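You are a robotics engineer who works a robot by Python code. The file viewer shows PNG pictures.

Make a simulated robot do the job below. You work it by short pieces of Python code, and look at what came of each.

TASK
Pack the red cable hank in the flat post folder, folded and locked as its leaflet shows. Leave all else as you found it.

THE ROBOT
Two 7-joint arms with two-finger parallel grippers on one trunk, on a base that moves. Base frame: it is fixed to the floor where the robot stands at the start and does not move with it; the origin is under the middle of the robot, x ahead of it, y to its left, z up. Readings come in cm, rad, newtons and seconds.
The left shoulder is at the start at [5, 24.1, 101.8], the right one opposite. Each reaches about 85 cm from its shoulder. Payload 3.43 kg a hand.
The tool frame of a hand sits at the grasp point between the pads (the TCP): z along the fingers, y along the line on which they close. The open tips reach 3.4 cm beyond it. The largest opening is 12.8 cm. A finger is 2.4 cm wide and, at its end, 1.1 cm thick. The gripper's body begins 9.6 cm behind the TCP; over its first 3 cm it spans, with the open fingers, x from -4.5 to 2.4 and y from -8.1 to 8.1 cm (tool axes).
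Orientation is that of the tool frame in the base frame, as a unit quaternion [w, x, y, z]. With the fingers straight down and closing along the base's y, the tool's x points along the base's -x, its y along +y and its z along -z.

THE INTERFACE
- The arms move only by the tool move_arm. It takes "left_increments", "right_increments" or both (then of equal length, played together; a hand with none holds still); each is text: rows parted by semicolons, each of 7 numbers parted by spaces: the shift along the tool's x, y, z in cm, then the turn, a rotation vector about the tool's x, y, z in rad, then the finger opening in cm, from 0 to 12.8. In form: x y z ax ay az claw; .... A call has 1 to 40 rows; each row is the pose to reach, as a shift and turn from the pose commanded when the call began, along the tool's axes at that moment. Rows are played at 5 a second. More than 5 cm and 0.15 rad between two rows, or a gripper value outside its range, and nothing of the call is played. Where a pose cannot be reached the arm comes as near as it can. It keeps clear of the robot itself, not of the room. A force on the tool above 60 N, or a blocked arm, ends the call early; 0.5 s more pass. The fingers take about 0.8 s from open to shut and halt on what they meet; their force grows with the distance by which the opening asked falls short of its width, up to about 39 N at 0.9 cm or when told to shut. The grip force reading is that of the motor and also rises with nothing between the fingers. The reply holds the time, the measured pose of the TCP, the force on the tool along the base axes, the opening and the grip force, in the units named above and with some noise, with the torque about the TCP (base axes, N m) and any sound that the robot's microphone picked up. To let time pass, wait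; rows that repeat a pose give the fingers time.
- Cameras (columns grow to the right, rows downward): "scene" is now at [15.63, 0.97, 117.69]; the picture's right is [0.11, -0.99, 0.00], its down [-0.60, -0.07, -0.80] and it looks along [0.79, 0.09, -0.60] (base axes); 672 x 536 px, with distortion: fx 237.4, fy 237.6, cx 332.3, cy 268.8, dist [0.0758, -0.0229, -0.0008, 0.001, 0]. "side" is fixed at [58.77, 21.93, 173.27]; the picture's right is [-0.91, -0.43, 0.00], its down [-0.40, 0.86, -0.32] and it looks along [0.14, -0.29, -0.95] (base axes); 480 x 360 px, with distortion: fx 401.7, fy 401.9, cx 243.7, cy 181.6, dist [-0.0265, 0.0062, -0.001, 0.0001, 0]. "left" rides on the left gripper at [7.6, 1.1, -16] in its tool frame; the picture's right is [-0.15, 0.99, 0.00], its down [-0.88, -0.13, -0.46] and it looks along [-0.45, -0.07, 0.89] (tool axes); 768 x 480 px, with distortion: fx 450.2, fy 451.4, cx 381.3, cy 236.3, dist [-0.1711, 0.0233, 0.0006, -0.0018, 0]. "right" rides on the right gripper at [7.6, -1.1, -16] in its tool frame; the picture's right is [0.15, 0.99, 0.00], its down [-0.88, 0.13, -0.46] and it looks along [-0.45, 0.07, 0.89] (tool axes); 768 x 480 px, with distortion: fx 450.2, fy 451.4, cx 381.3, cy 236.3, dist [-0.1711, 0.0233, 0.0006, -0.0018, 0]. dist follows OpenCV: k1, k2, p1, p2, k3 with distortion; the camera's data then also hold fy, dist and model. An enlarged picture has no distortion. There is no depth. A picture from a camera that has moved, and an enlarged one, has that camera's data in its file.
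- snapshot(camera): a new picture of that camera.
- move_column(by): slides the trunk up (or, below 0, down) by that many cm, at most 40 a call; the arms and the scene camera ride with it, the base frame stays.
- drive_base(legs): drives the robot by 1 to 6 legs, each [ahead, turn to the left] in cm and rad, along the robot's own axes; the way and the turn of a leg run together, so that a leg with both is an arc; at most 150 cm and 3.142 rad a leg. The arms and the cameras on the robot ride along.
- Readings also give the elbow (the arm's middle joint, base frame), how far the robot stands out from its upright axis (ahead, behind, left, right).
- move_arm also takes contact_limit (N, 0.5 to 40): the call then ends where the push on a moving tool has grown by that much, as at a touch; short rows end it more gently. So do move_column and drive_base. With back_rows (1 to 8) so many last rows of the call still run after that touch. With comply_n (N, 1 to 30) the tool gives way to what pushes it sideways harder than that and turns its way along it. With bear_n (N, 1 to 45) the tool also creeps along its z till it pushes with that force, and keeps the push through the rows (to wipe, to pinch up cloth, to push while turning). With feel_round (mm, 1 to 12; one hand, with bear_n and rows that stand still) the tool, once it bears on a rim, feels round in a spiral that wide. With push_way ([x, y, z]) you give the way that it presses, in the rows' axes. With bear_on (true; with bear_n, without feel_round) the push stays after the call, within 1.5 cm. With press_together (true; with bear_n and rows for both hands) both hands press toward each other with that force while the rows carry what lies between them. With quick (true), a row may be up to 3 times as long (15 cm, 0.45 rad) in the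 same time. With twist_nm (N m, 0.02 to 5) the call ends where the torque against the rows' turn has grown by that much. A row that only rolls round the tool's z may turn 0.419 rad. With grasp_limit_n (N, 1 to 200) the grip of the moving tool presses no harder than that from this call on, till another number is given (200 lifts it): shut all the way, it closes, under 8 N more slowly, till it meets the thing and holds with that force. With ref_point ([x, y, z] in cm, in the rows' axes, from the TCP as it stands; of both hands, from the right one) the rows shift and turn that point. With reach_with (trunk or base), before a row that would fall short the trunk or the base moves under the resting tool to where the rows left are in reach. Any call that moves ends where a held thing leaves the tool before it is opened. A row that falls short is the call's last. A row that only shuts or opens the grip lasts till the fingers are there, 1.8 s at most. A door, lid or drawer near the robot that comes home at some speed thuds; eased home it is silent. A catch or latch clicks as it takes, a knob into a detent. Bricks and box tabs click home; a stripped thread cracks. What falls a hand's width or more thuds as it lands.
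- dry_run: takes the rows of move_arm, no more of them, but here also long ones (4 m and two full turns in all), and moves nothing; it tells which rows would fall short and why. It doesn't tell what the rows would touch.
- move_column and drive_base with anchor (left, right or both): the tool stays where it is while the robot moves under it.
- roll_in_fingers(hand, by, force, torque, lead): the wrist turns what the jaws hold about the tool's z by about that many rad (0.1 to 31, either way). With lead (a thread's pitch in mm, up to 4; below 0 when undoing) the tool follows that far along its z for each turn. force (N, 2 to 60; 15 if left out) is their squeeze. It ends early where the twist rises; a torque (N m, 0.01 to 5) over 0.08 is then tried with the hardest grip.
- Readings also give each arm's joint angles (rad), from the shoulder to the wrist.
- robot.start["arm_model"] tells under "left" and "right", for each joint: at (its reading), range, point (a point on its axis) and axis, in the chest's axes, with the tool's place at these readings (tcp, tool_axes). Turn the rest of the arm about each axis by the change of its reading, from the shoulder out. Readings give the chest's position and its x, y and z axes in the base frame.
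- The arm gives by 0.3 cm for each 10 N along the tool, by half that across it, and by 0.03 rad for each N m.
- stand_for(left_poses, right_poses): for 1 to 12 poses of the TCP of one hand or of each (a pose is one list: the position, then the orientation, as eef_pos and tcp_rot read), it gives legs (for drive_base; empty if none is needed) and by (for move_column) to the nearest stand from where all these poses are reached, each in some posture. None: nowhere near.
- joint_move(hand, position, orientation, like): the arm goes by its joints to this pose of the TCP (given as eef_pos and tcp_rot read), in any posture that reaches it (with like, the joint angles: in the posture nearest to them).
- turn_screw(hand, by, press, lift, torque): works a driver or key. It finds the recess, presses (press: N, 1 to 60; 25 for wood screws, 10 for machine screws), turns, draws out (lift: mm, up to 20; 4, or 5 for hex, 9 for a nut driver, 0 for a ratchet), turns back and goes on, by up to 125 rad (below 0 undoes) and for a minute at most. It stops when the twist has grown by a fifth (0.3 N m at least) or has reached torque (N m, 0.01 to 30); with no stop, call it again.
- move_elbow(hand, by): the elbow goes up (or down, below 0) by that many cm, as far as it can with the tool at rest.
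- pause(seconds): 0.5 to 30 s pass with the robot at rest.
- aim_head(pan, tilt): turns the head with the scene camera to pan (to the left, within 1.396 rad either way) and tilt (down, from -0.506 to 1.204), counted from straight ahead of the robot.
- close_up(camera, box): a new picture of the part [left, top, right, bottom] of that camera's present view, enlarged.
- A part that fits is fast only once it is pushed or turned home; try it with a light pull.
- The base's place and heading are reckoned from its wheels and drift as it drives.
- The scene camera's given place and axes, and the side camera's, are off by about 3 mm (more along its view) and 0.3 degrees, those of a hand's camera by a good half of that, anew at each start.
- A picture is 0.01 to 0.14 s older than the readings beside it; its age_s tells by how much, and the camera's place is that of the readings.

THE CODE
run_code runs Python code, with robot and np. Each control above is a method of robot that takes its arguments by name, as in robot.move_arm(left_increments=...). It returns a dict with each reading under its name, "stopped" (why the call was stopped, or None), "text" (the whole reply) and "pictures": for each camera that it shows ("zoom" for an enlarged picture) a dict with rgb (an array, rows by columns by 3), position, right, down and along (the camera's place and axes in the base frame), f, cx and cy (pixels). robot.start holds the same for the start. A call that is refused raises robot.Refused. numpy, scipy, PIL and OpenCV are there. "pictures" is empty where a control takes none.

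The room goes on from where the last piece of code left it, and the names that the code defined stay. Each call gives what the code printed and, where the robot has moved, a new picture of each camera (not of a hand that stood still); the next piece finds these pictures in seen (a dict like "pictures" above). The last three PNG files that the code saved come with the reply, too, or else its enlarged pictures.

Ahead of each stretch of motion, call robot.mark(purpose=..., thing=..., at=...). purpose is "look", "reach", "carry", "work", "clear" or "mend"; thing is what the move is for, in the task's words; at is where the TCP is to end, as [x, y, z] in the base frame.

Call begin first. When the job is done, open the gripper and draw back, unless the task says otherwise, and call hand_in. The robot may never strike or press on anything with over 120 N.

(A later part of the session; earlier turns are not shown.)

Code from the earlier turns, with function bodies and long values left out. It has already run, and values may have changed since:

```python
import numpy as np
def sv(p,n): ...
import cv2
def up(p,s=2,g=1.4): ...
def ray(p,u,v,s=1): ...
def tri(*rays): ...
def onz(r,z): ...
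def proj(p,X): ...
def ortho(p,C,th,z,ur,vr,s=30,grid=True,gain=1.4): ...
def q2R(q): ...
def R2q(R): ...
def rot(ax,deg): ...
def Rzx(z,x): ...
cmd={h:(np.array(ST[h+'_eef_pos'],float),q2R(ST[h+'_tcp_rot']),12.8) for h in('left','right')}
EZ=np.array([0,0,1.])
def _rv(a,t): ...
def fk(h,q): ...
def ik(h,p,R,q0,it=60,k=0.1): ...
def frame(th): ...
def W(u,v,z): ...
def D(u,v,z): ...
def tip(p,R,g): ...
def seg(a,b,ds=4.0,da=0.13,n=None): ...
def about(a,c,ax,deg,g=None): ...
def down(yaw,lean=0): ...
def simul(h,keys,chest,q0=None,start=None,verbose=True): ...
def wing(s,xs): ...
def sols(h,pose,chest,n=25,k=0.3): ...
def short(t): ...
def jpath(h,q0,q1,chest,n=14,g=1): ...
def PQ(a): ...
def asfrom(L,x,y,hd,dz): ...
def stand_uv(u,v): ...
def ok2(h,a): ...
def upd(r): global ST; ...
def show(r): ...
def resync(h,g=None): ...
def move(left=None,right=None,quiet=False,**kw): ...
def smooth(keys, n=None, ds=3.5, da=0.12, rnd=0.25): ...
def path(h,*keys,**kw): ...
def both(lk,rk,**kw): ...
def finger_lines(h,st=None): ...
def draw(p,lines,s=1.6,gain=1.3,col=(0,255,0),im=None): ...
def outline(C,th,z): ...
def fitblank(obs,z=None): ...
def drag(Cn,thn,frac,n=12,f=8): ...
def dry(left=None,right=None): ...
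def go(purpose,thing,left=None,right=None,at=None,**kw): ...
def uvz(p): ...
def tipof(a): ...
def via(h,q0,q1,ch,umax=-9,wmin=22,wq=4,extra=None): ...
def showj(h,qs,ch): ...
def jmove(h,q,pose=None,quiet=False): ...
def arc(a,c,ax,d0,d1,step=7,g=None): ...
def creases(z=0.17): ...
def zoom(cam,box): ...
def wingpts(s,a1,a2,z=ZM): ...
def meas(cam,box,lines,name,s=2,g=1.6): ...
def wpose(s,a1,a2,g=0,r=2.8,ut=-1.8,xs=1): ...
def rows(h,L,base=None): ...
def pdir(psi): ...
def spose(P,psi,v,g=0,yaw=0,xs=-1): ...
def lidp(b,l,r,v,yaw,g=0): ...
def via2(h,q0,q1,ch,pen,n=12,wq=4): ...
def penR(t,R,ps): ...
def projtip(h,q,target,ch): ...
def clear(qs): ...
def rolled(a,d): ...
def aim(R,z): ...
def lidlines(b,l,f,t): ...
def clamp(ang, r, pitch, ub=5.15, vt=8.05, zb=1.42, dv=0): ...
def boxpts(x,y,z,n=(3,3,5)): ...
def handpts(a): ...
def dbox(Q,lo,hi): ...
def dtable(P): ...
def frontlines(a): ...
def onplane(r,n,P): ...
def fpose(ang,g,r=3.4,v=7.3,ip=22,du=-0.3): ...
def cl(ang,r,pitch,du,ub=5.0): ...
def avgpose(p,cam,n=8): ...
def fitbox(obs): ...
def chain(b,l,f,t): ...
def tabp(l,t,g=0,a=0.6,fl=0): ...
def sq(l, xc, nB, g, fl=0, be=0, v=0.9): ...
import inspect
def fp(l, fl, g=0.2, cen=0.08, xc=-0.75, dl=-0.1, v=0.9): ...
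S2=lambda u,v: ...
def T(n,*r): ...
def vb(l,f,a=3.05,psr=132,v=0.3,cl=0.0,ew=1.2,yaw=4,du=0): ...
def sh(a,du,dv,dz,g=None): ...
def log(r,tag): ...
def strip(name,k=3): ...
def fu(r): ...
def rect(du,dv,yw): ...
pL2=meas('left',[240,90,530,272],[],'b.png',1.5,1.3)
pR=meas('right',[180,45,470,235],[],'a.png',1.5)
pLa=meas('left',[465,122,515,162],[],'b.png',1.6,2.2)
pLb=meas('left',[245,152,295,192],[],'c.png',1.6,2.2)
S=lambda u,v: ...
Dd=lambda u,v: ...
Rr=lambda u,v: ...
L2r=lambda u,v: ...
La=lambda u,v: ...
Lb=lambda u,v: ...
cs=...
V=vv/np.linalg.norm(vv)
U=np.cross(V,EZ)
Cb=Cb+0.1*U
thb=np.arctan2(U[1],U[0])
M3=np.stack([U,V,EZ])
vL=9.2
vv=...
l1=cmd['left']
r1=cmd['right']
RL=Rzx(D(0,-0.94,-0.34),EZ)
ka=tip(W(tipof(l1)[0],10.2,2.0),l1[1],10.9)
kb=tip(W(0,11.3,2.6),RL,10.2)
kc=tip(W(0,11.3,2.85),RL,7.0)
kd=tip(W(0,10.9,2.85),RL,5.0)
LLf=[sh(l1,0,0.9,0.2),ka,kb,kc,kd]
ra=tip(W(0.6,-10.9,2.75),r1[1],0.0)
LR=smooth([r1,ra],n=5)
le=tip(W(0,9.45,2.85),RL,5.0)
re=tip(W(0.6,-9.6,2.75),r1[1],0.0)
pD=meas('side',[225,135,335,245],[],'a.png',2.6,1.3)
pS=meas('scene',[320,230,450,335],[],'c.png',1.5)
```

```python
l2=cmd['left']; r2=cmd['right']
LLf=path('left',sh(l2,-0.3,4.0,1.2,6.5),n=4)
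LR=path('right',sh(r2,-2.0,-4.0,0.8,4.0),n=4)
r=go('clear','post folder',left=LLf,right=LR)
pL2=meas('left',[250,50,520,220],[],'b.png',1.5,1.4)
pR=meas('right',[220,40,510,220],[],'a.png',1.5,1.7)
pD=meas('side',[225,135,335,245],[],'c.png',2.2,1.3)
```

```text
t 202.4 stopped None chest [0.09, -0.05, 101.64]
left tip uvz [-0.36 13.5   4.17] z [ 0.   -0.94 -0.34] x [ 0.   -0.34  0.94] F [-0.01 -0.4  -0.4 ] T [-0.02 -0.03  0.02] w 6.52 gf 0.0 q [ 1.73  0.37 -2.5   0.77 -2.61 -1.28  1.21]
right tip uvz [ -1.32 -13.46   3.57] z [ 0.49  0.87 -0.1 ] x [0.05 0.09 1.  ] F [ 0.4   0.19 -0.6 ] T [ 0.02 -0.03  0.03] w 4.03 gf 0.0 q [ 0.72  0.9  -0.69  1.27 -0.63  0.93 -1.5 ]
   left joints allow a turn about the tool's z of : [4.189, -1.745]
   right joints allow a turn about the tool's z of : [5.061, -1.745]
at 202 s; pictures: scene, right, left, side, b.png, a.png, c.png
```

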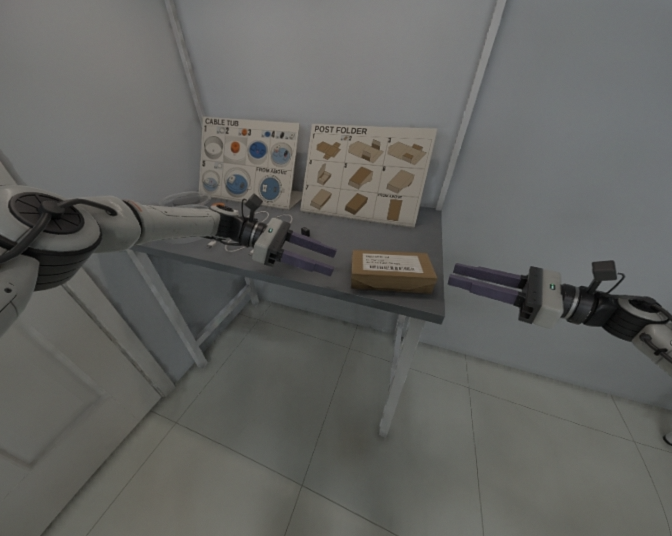

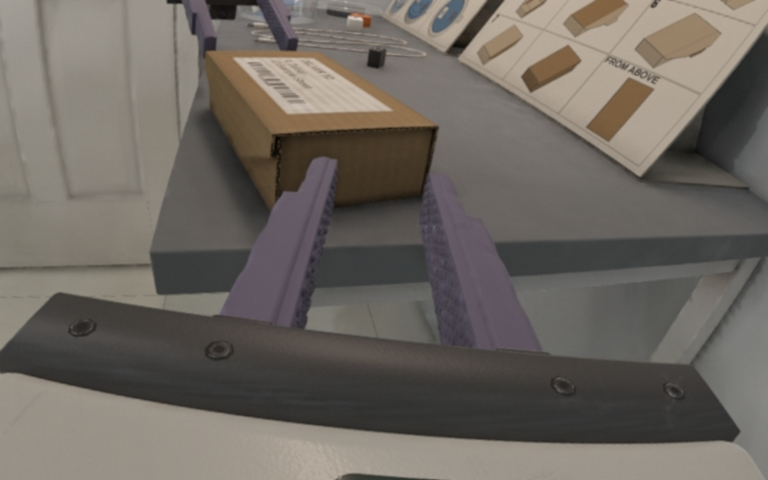

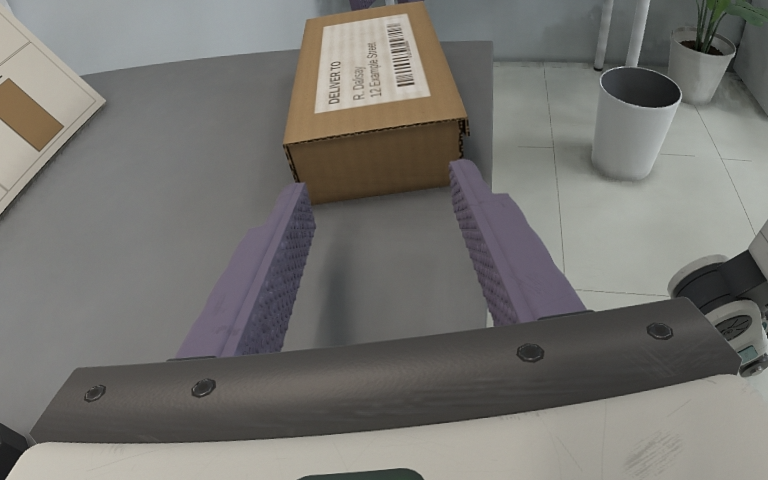

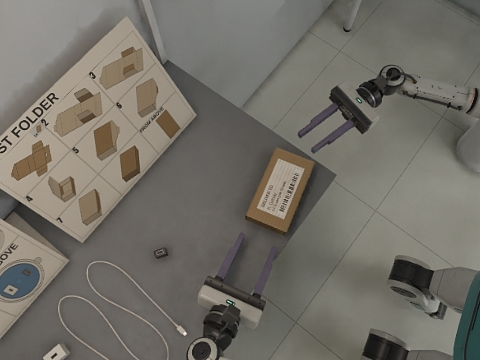

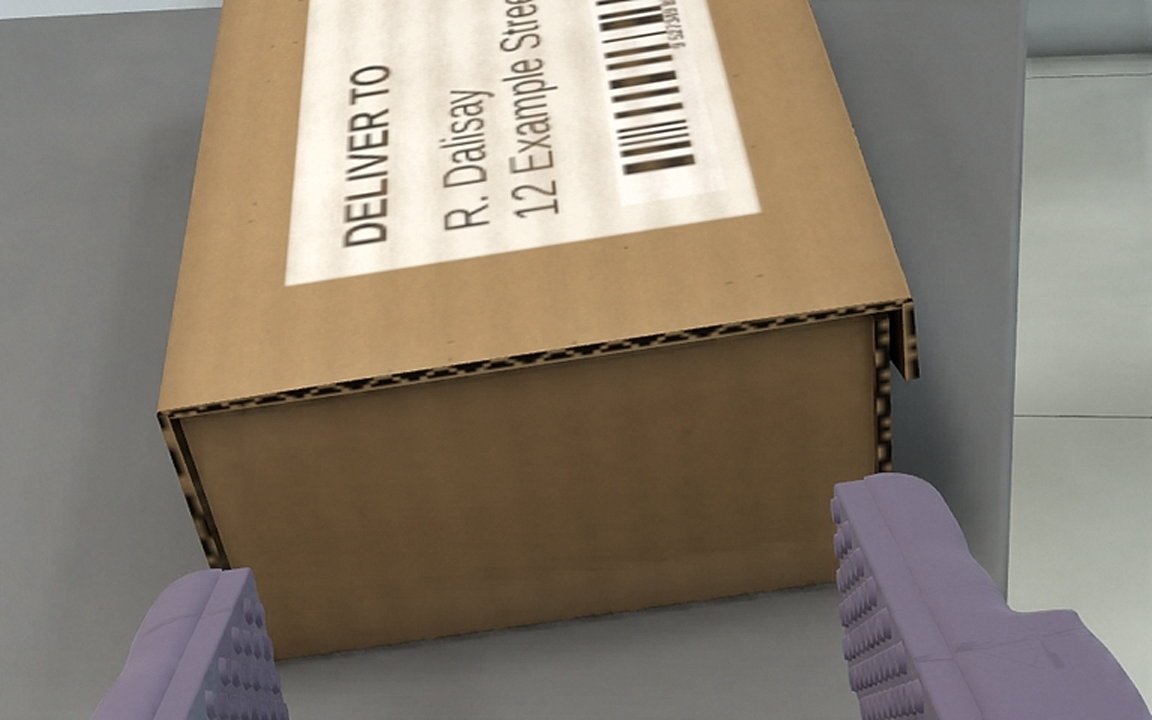

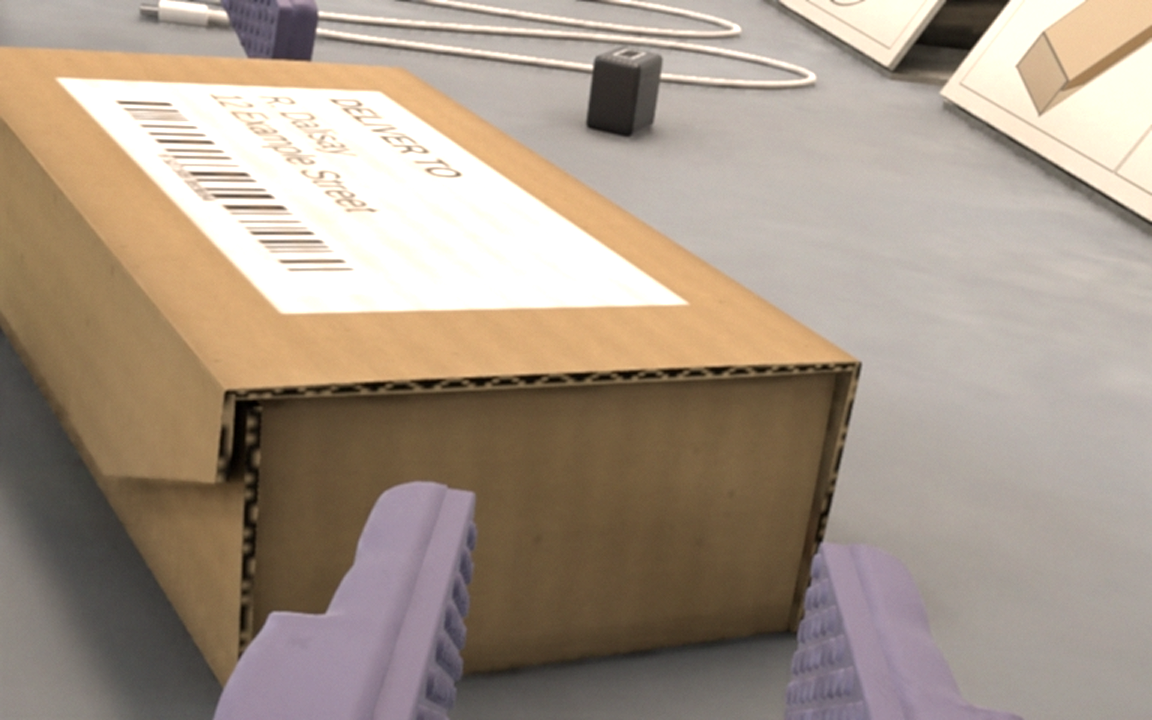

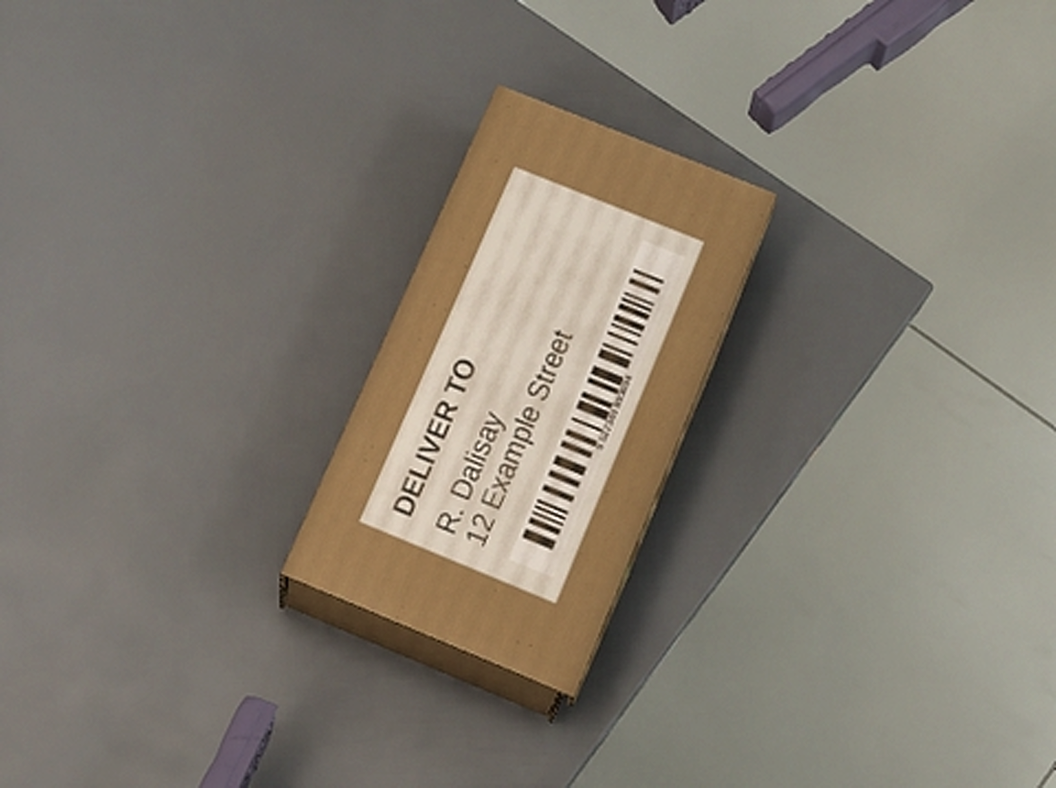

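```python
l3=cmd['left']; r3=cmd['right']
LLf=path('left',sh(l3,-12,5,10,9.0),n=7)
LR=path('right',sh(r3,-11,-6,8,9.0),n=7)
r=go('clear','post folder',left=LLf,right=LR)
r=robot.pause(seconds=2); upd(r); print(r.get('heard'))
a=robot.start['pictures']['side']['rgb']; b=robot.snapshot(camera='side')['pictures']['side']['rgb']
sv(cv2.resize(np.hstack([a,b]),None,fx=1.5,fy=1.5,interpolation=cv2.INTER_CUBIC),'a.png')
a=robot.start['pictures']['scene']['rgb']; b=robot.snapshot(camera='scene')['pictures']['scene']['rgb']
sv(np.clip(cv2.resize(np.vstack([a[105:330,120:460],b[105:330,120:460]]),None,fx=2.6,fy=2.6,interpolation=cv2.INTER_CUBIC)*1.6,0,255).astype(np.uint8),'b.png')
pS=meas('scene',[290,115,460,310],[],'c.png',1.8)
```

```text
t 204.6 stopped None chest [-0.04, -0.06, 101.61]
left tip uvz [-12.25  18.46  14.12] z [ 0.   -0.94 -0.34] x [ 0.   -0.34  0.94] F [-0.09  0.2   0.1 ] T [ 0.02  0.01 -0.01] w 9.07 gf 0.1 q [ 2.25  0.8  -2.56  1.55 -2.81 -1.04  1.29]
right tip uvz [-12.34 -19.52  11.46] z [ 0.49  0.87 -0.1 ] x [0.05 0.09 1.  ] F [0.41 0.29 0.4 ] T [-0.01  0.    0.04] w 9.01 gf 0.0 q [ 0.36  1.4  -0.45  1.68 -0.25  0.9  -1.57]
   left joints allow a turn about the tool's z of : [4.189, -1.571]
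   right joints allow a turn about the tool's z of : [4.712, -1.92]
None
at 207 s; pictures: scene, right, left, side, a.png, b.png, c.png
```

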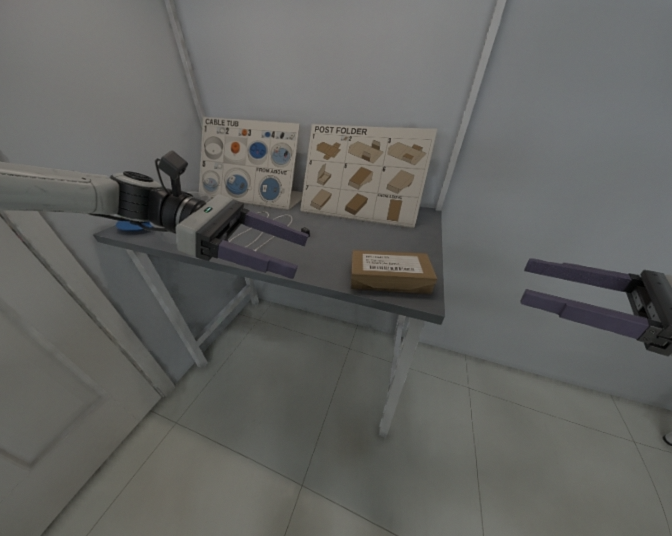

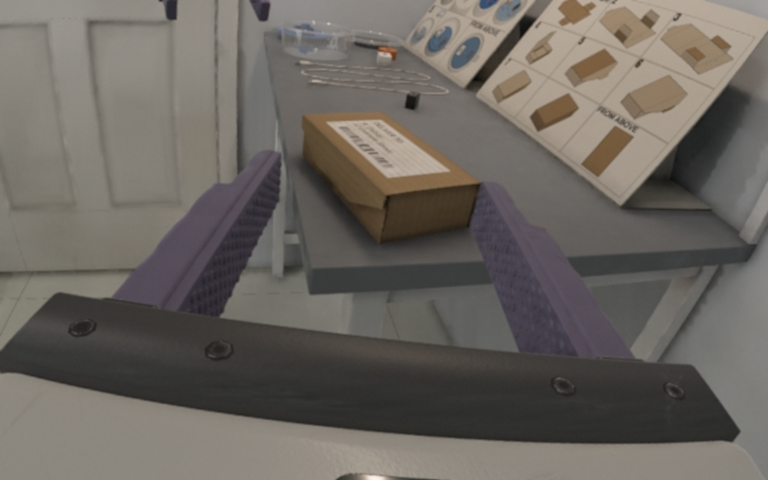

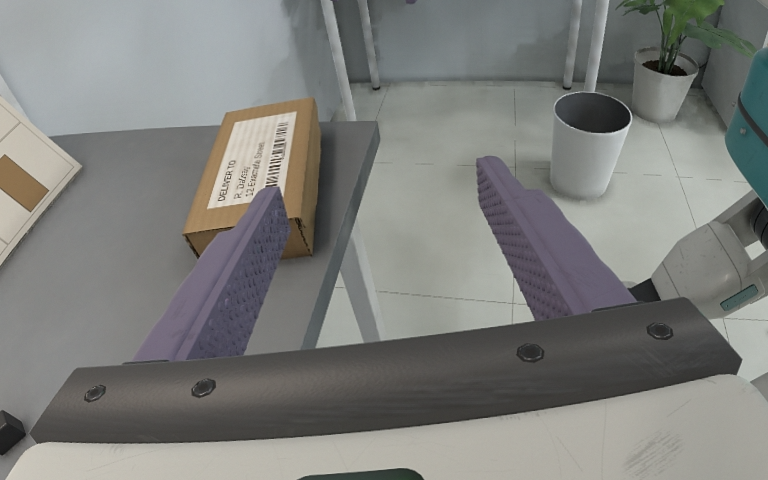

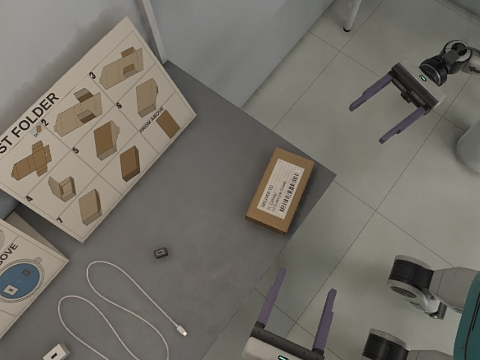

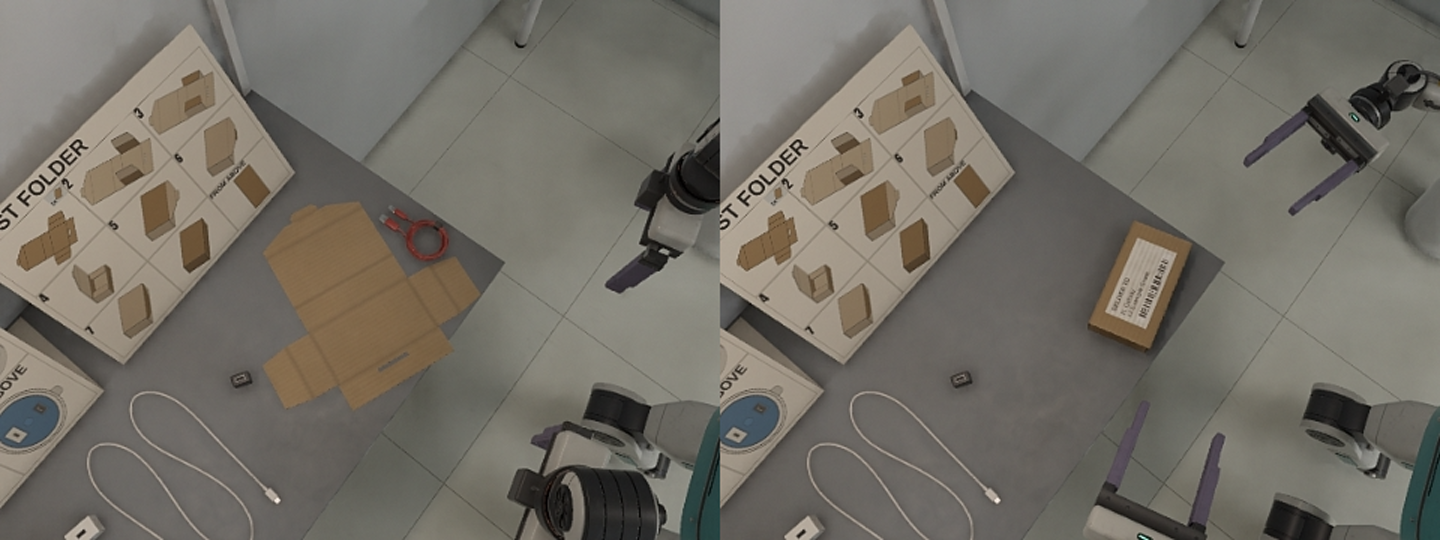

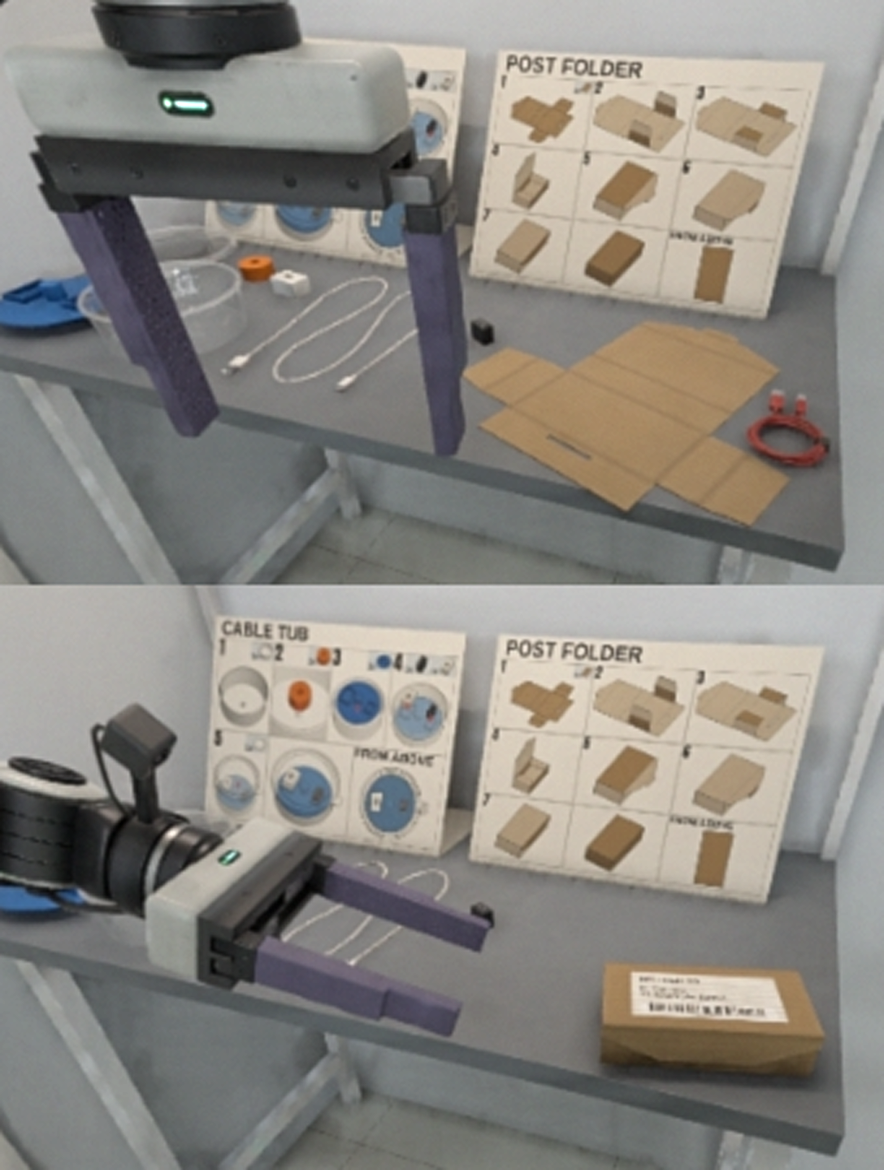

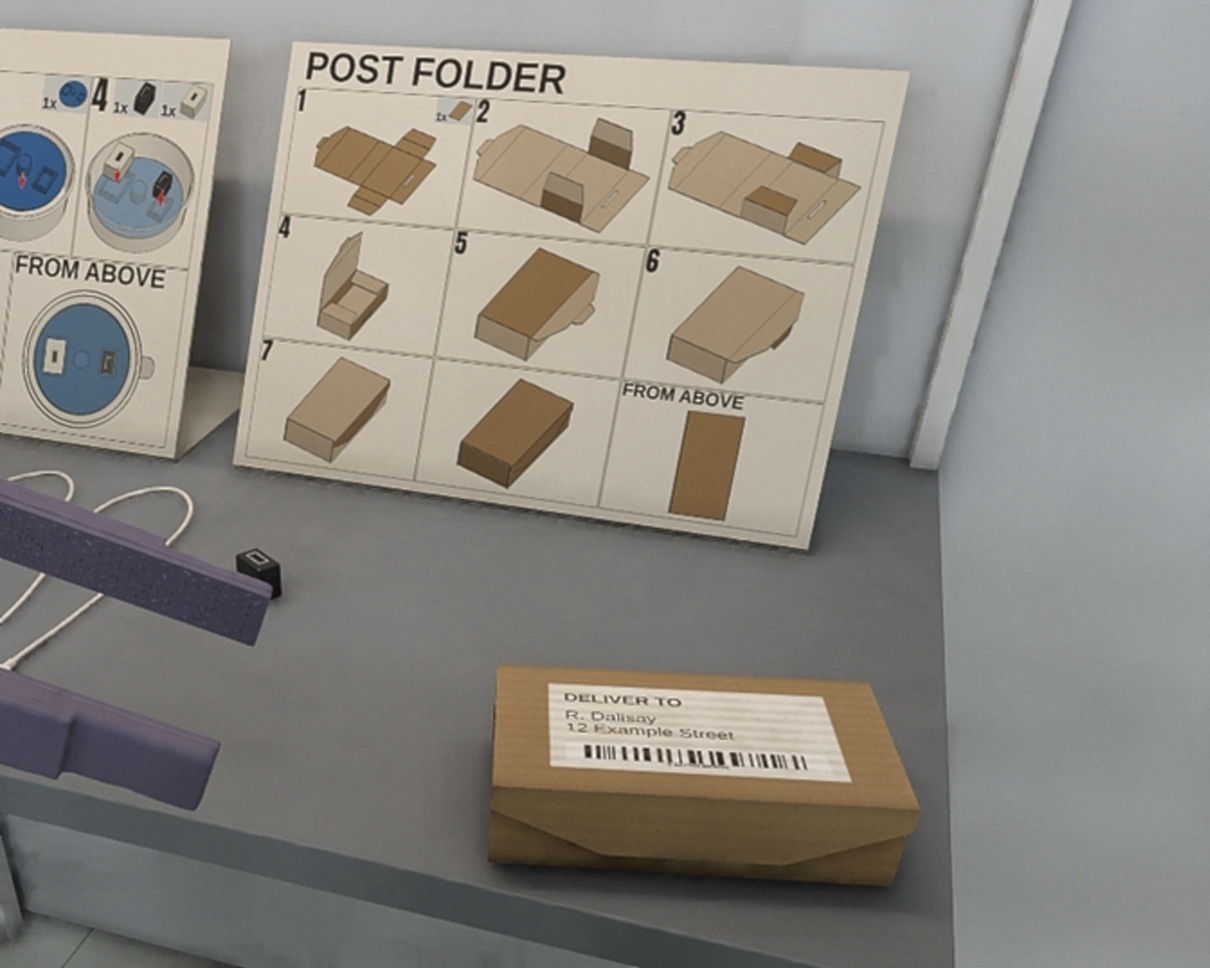

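Request:
hand_in()

```text
Handed in.
```

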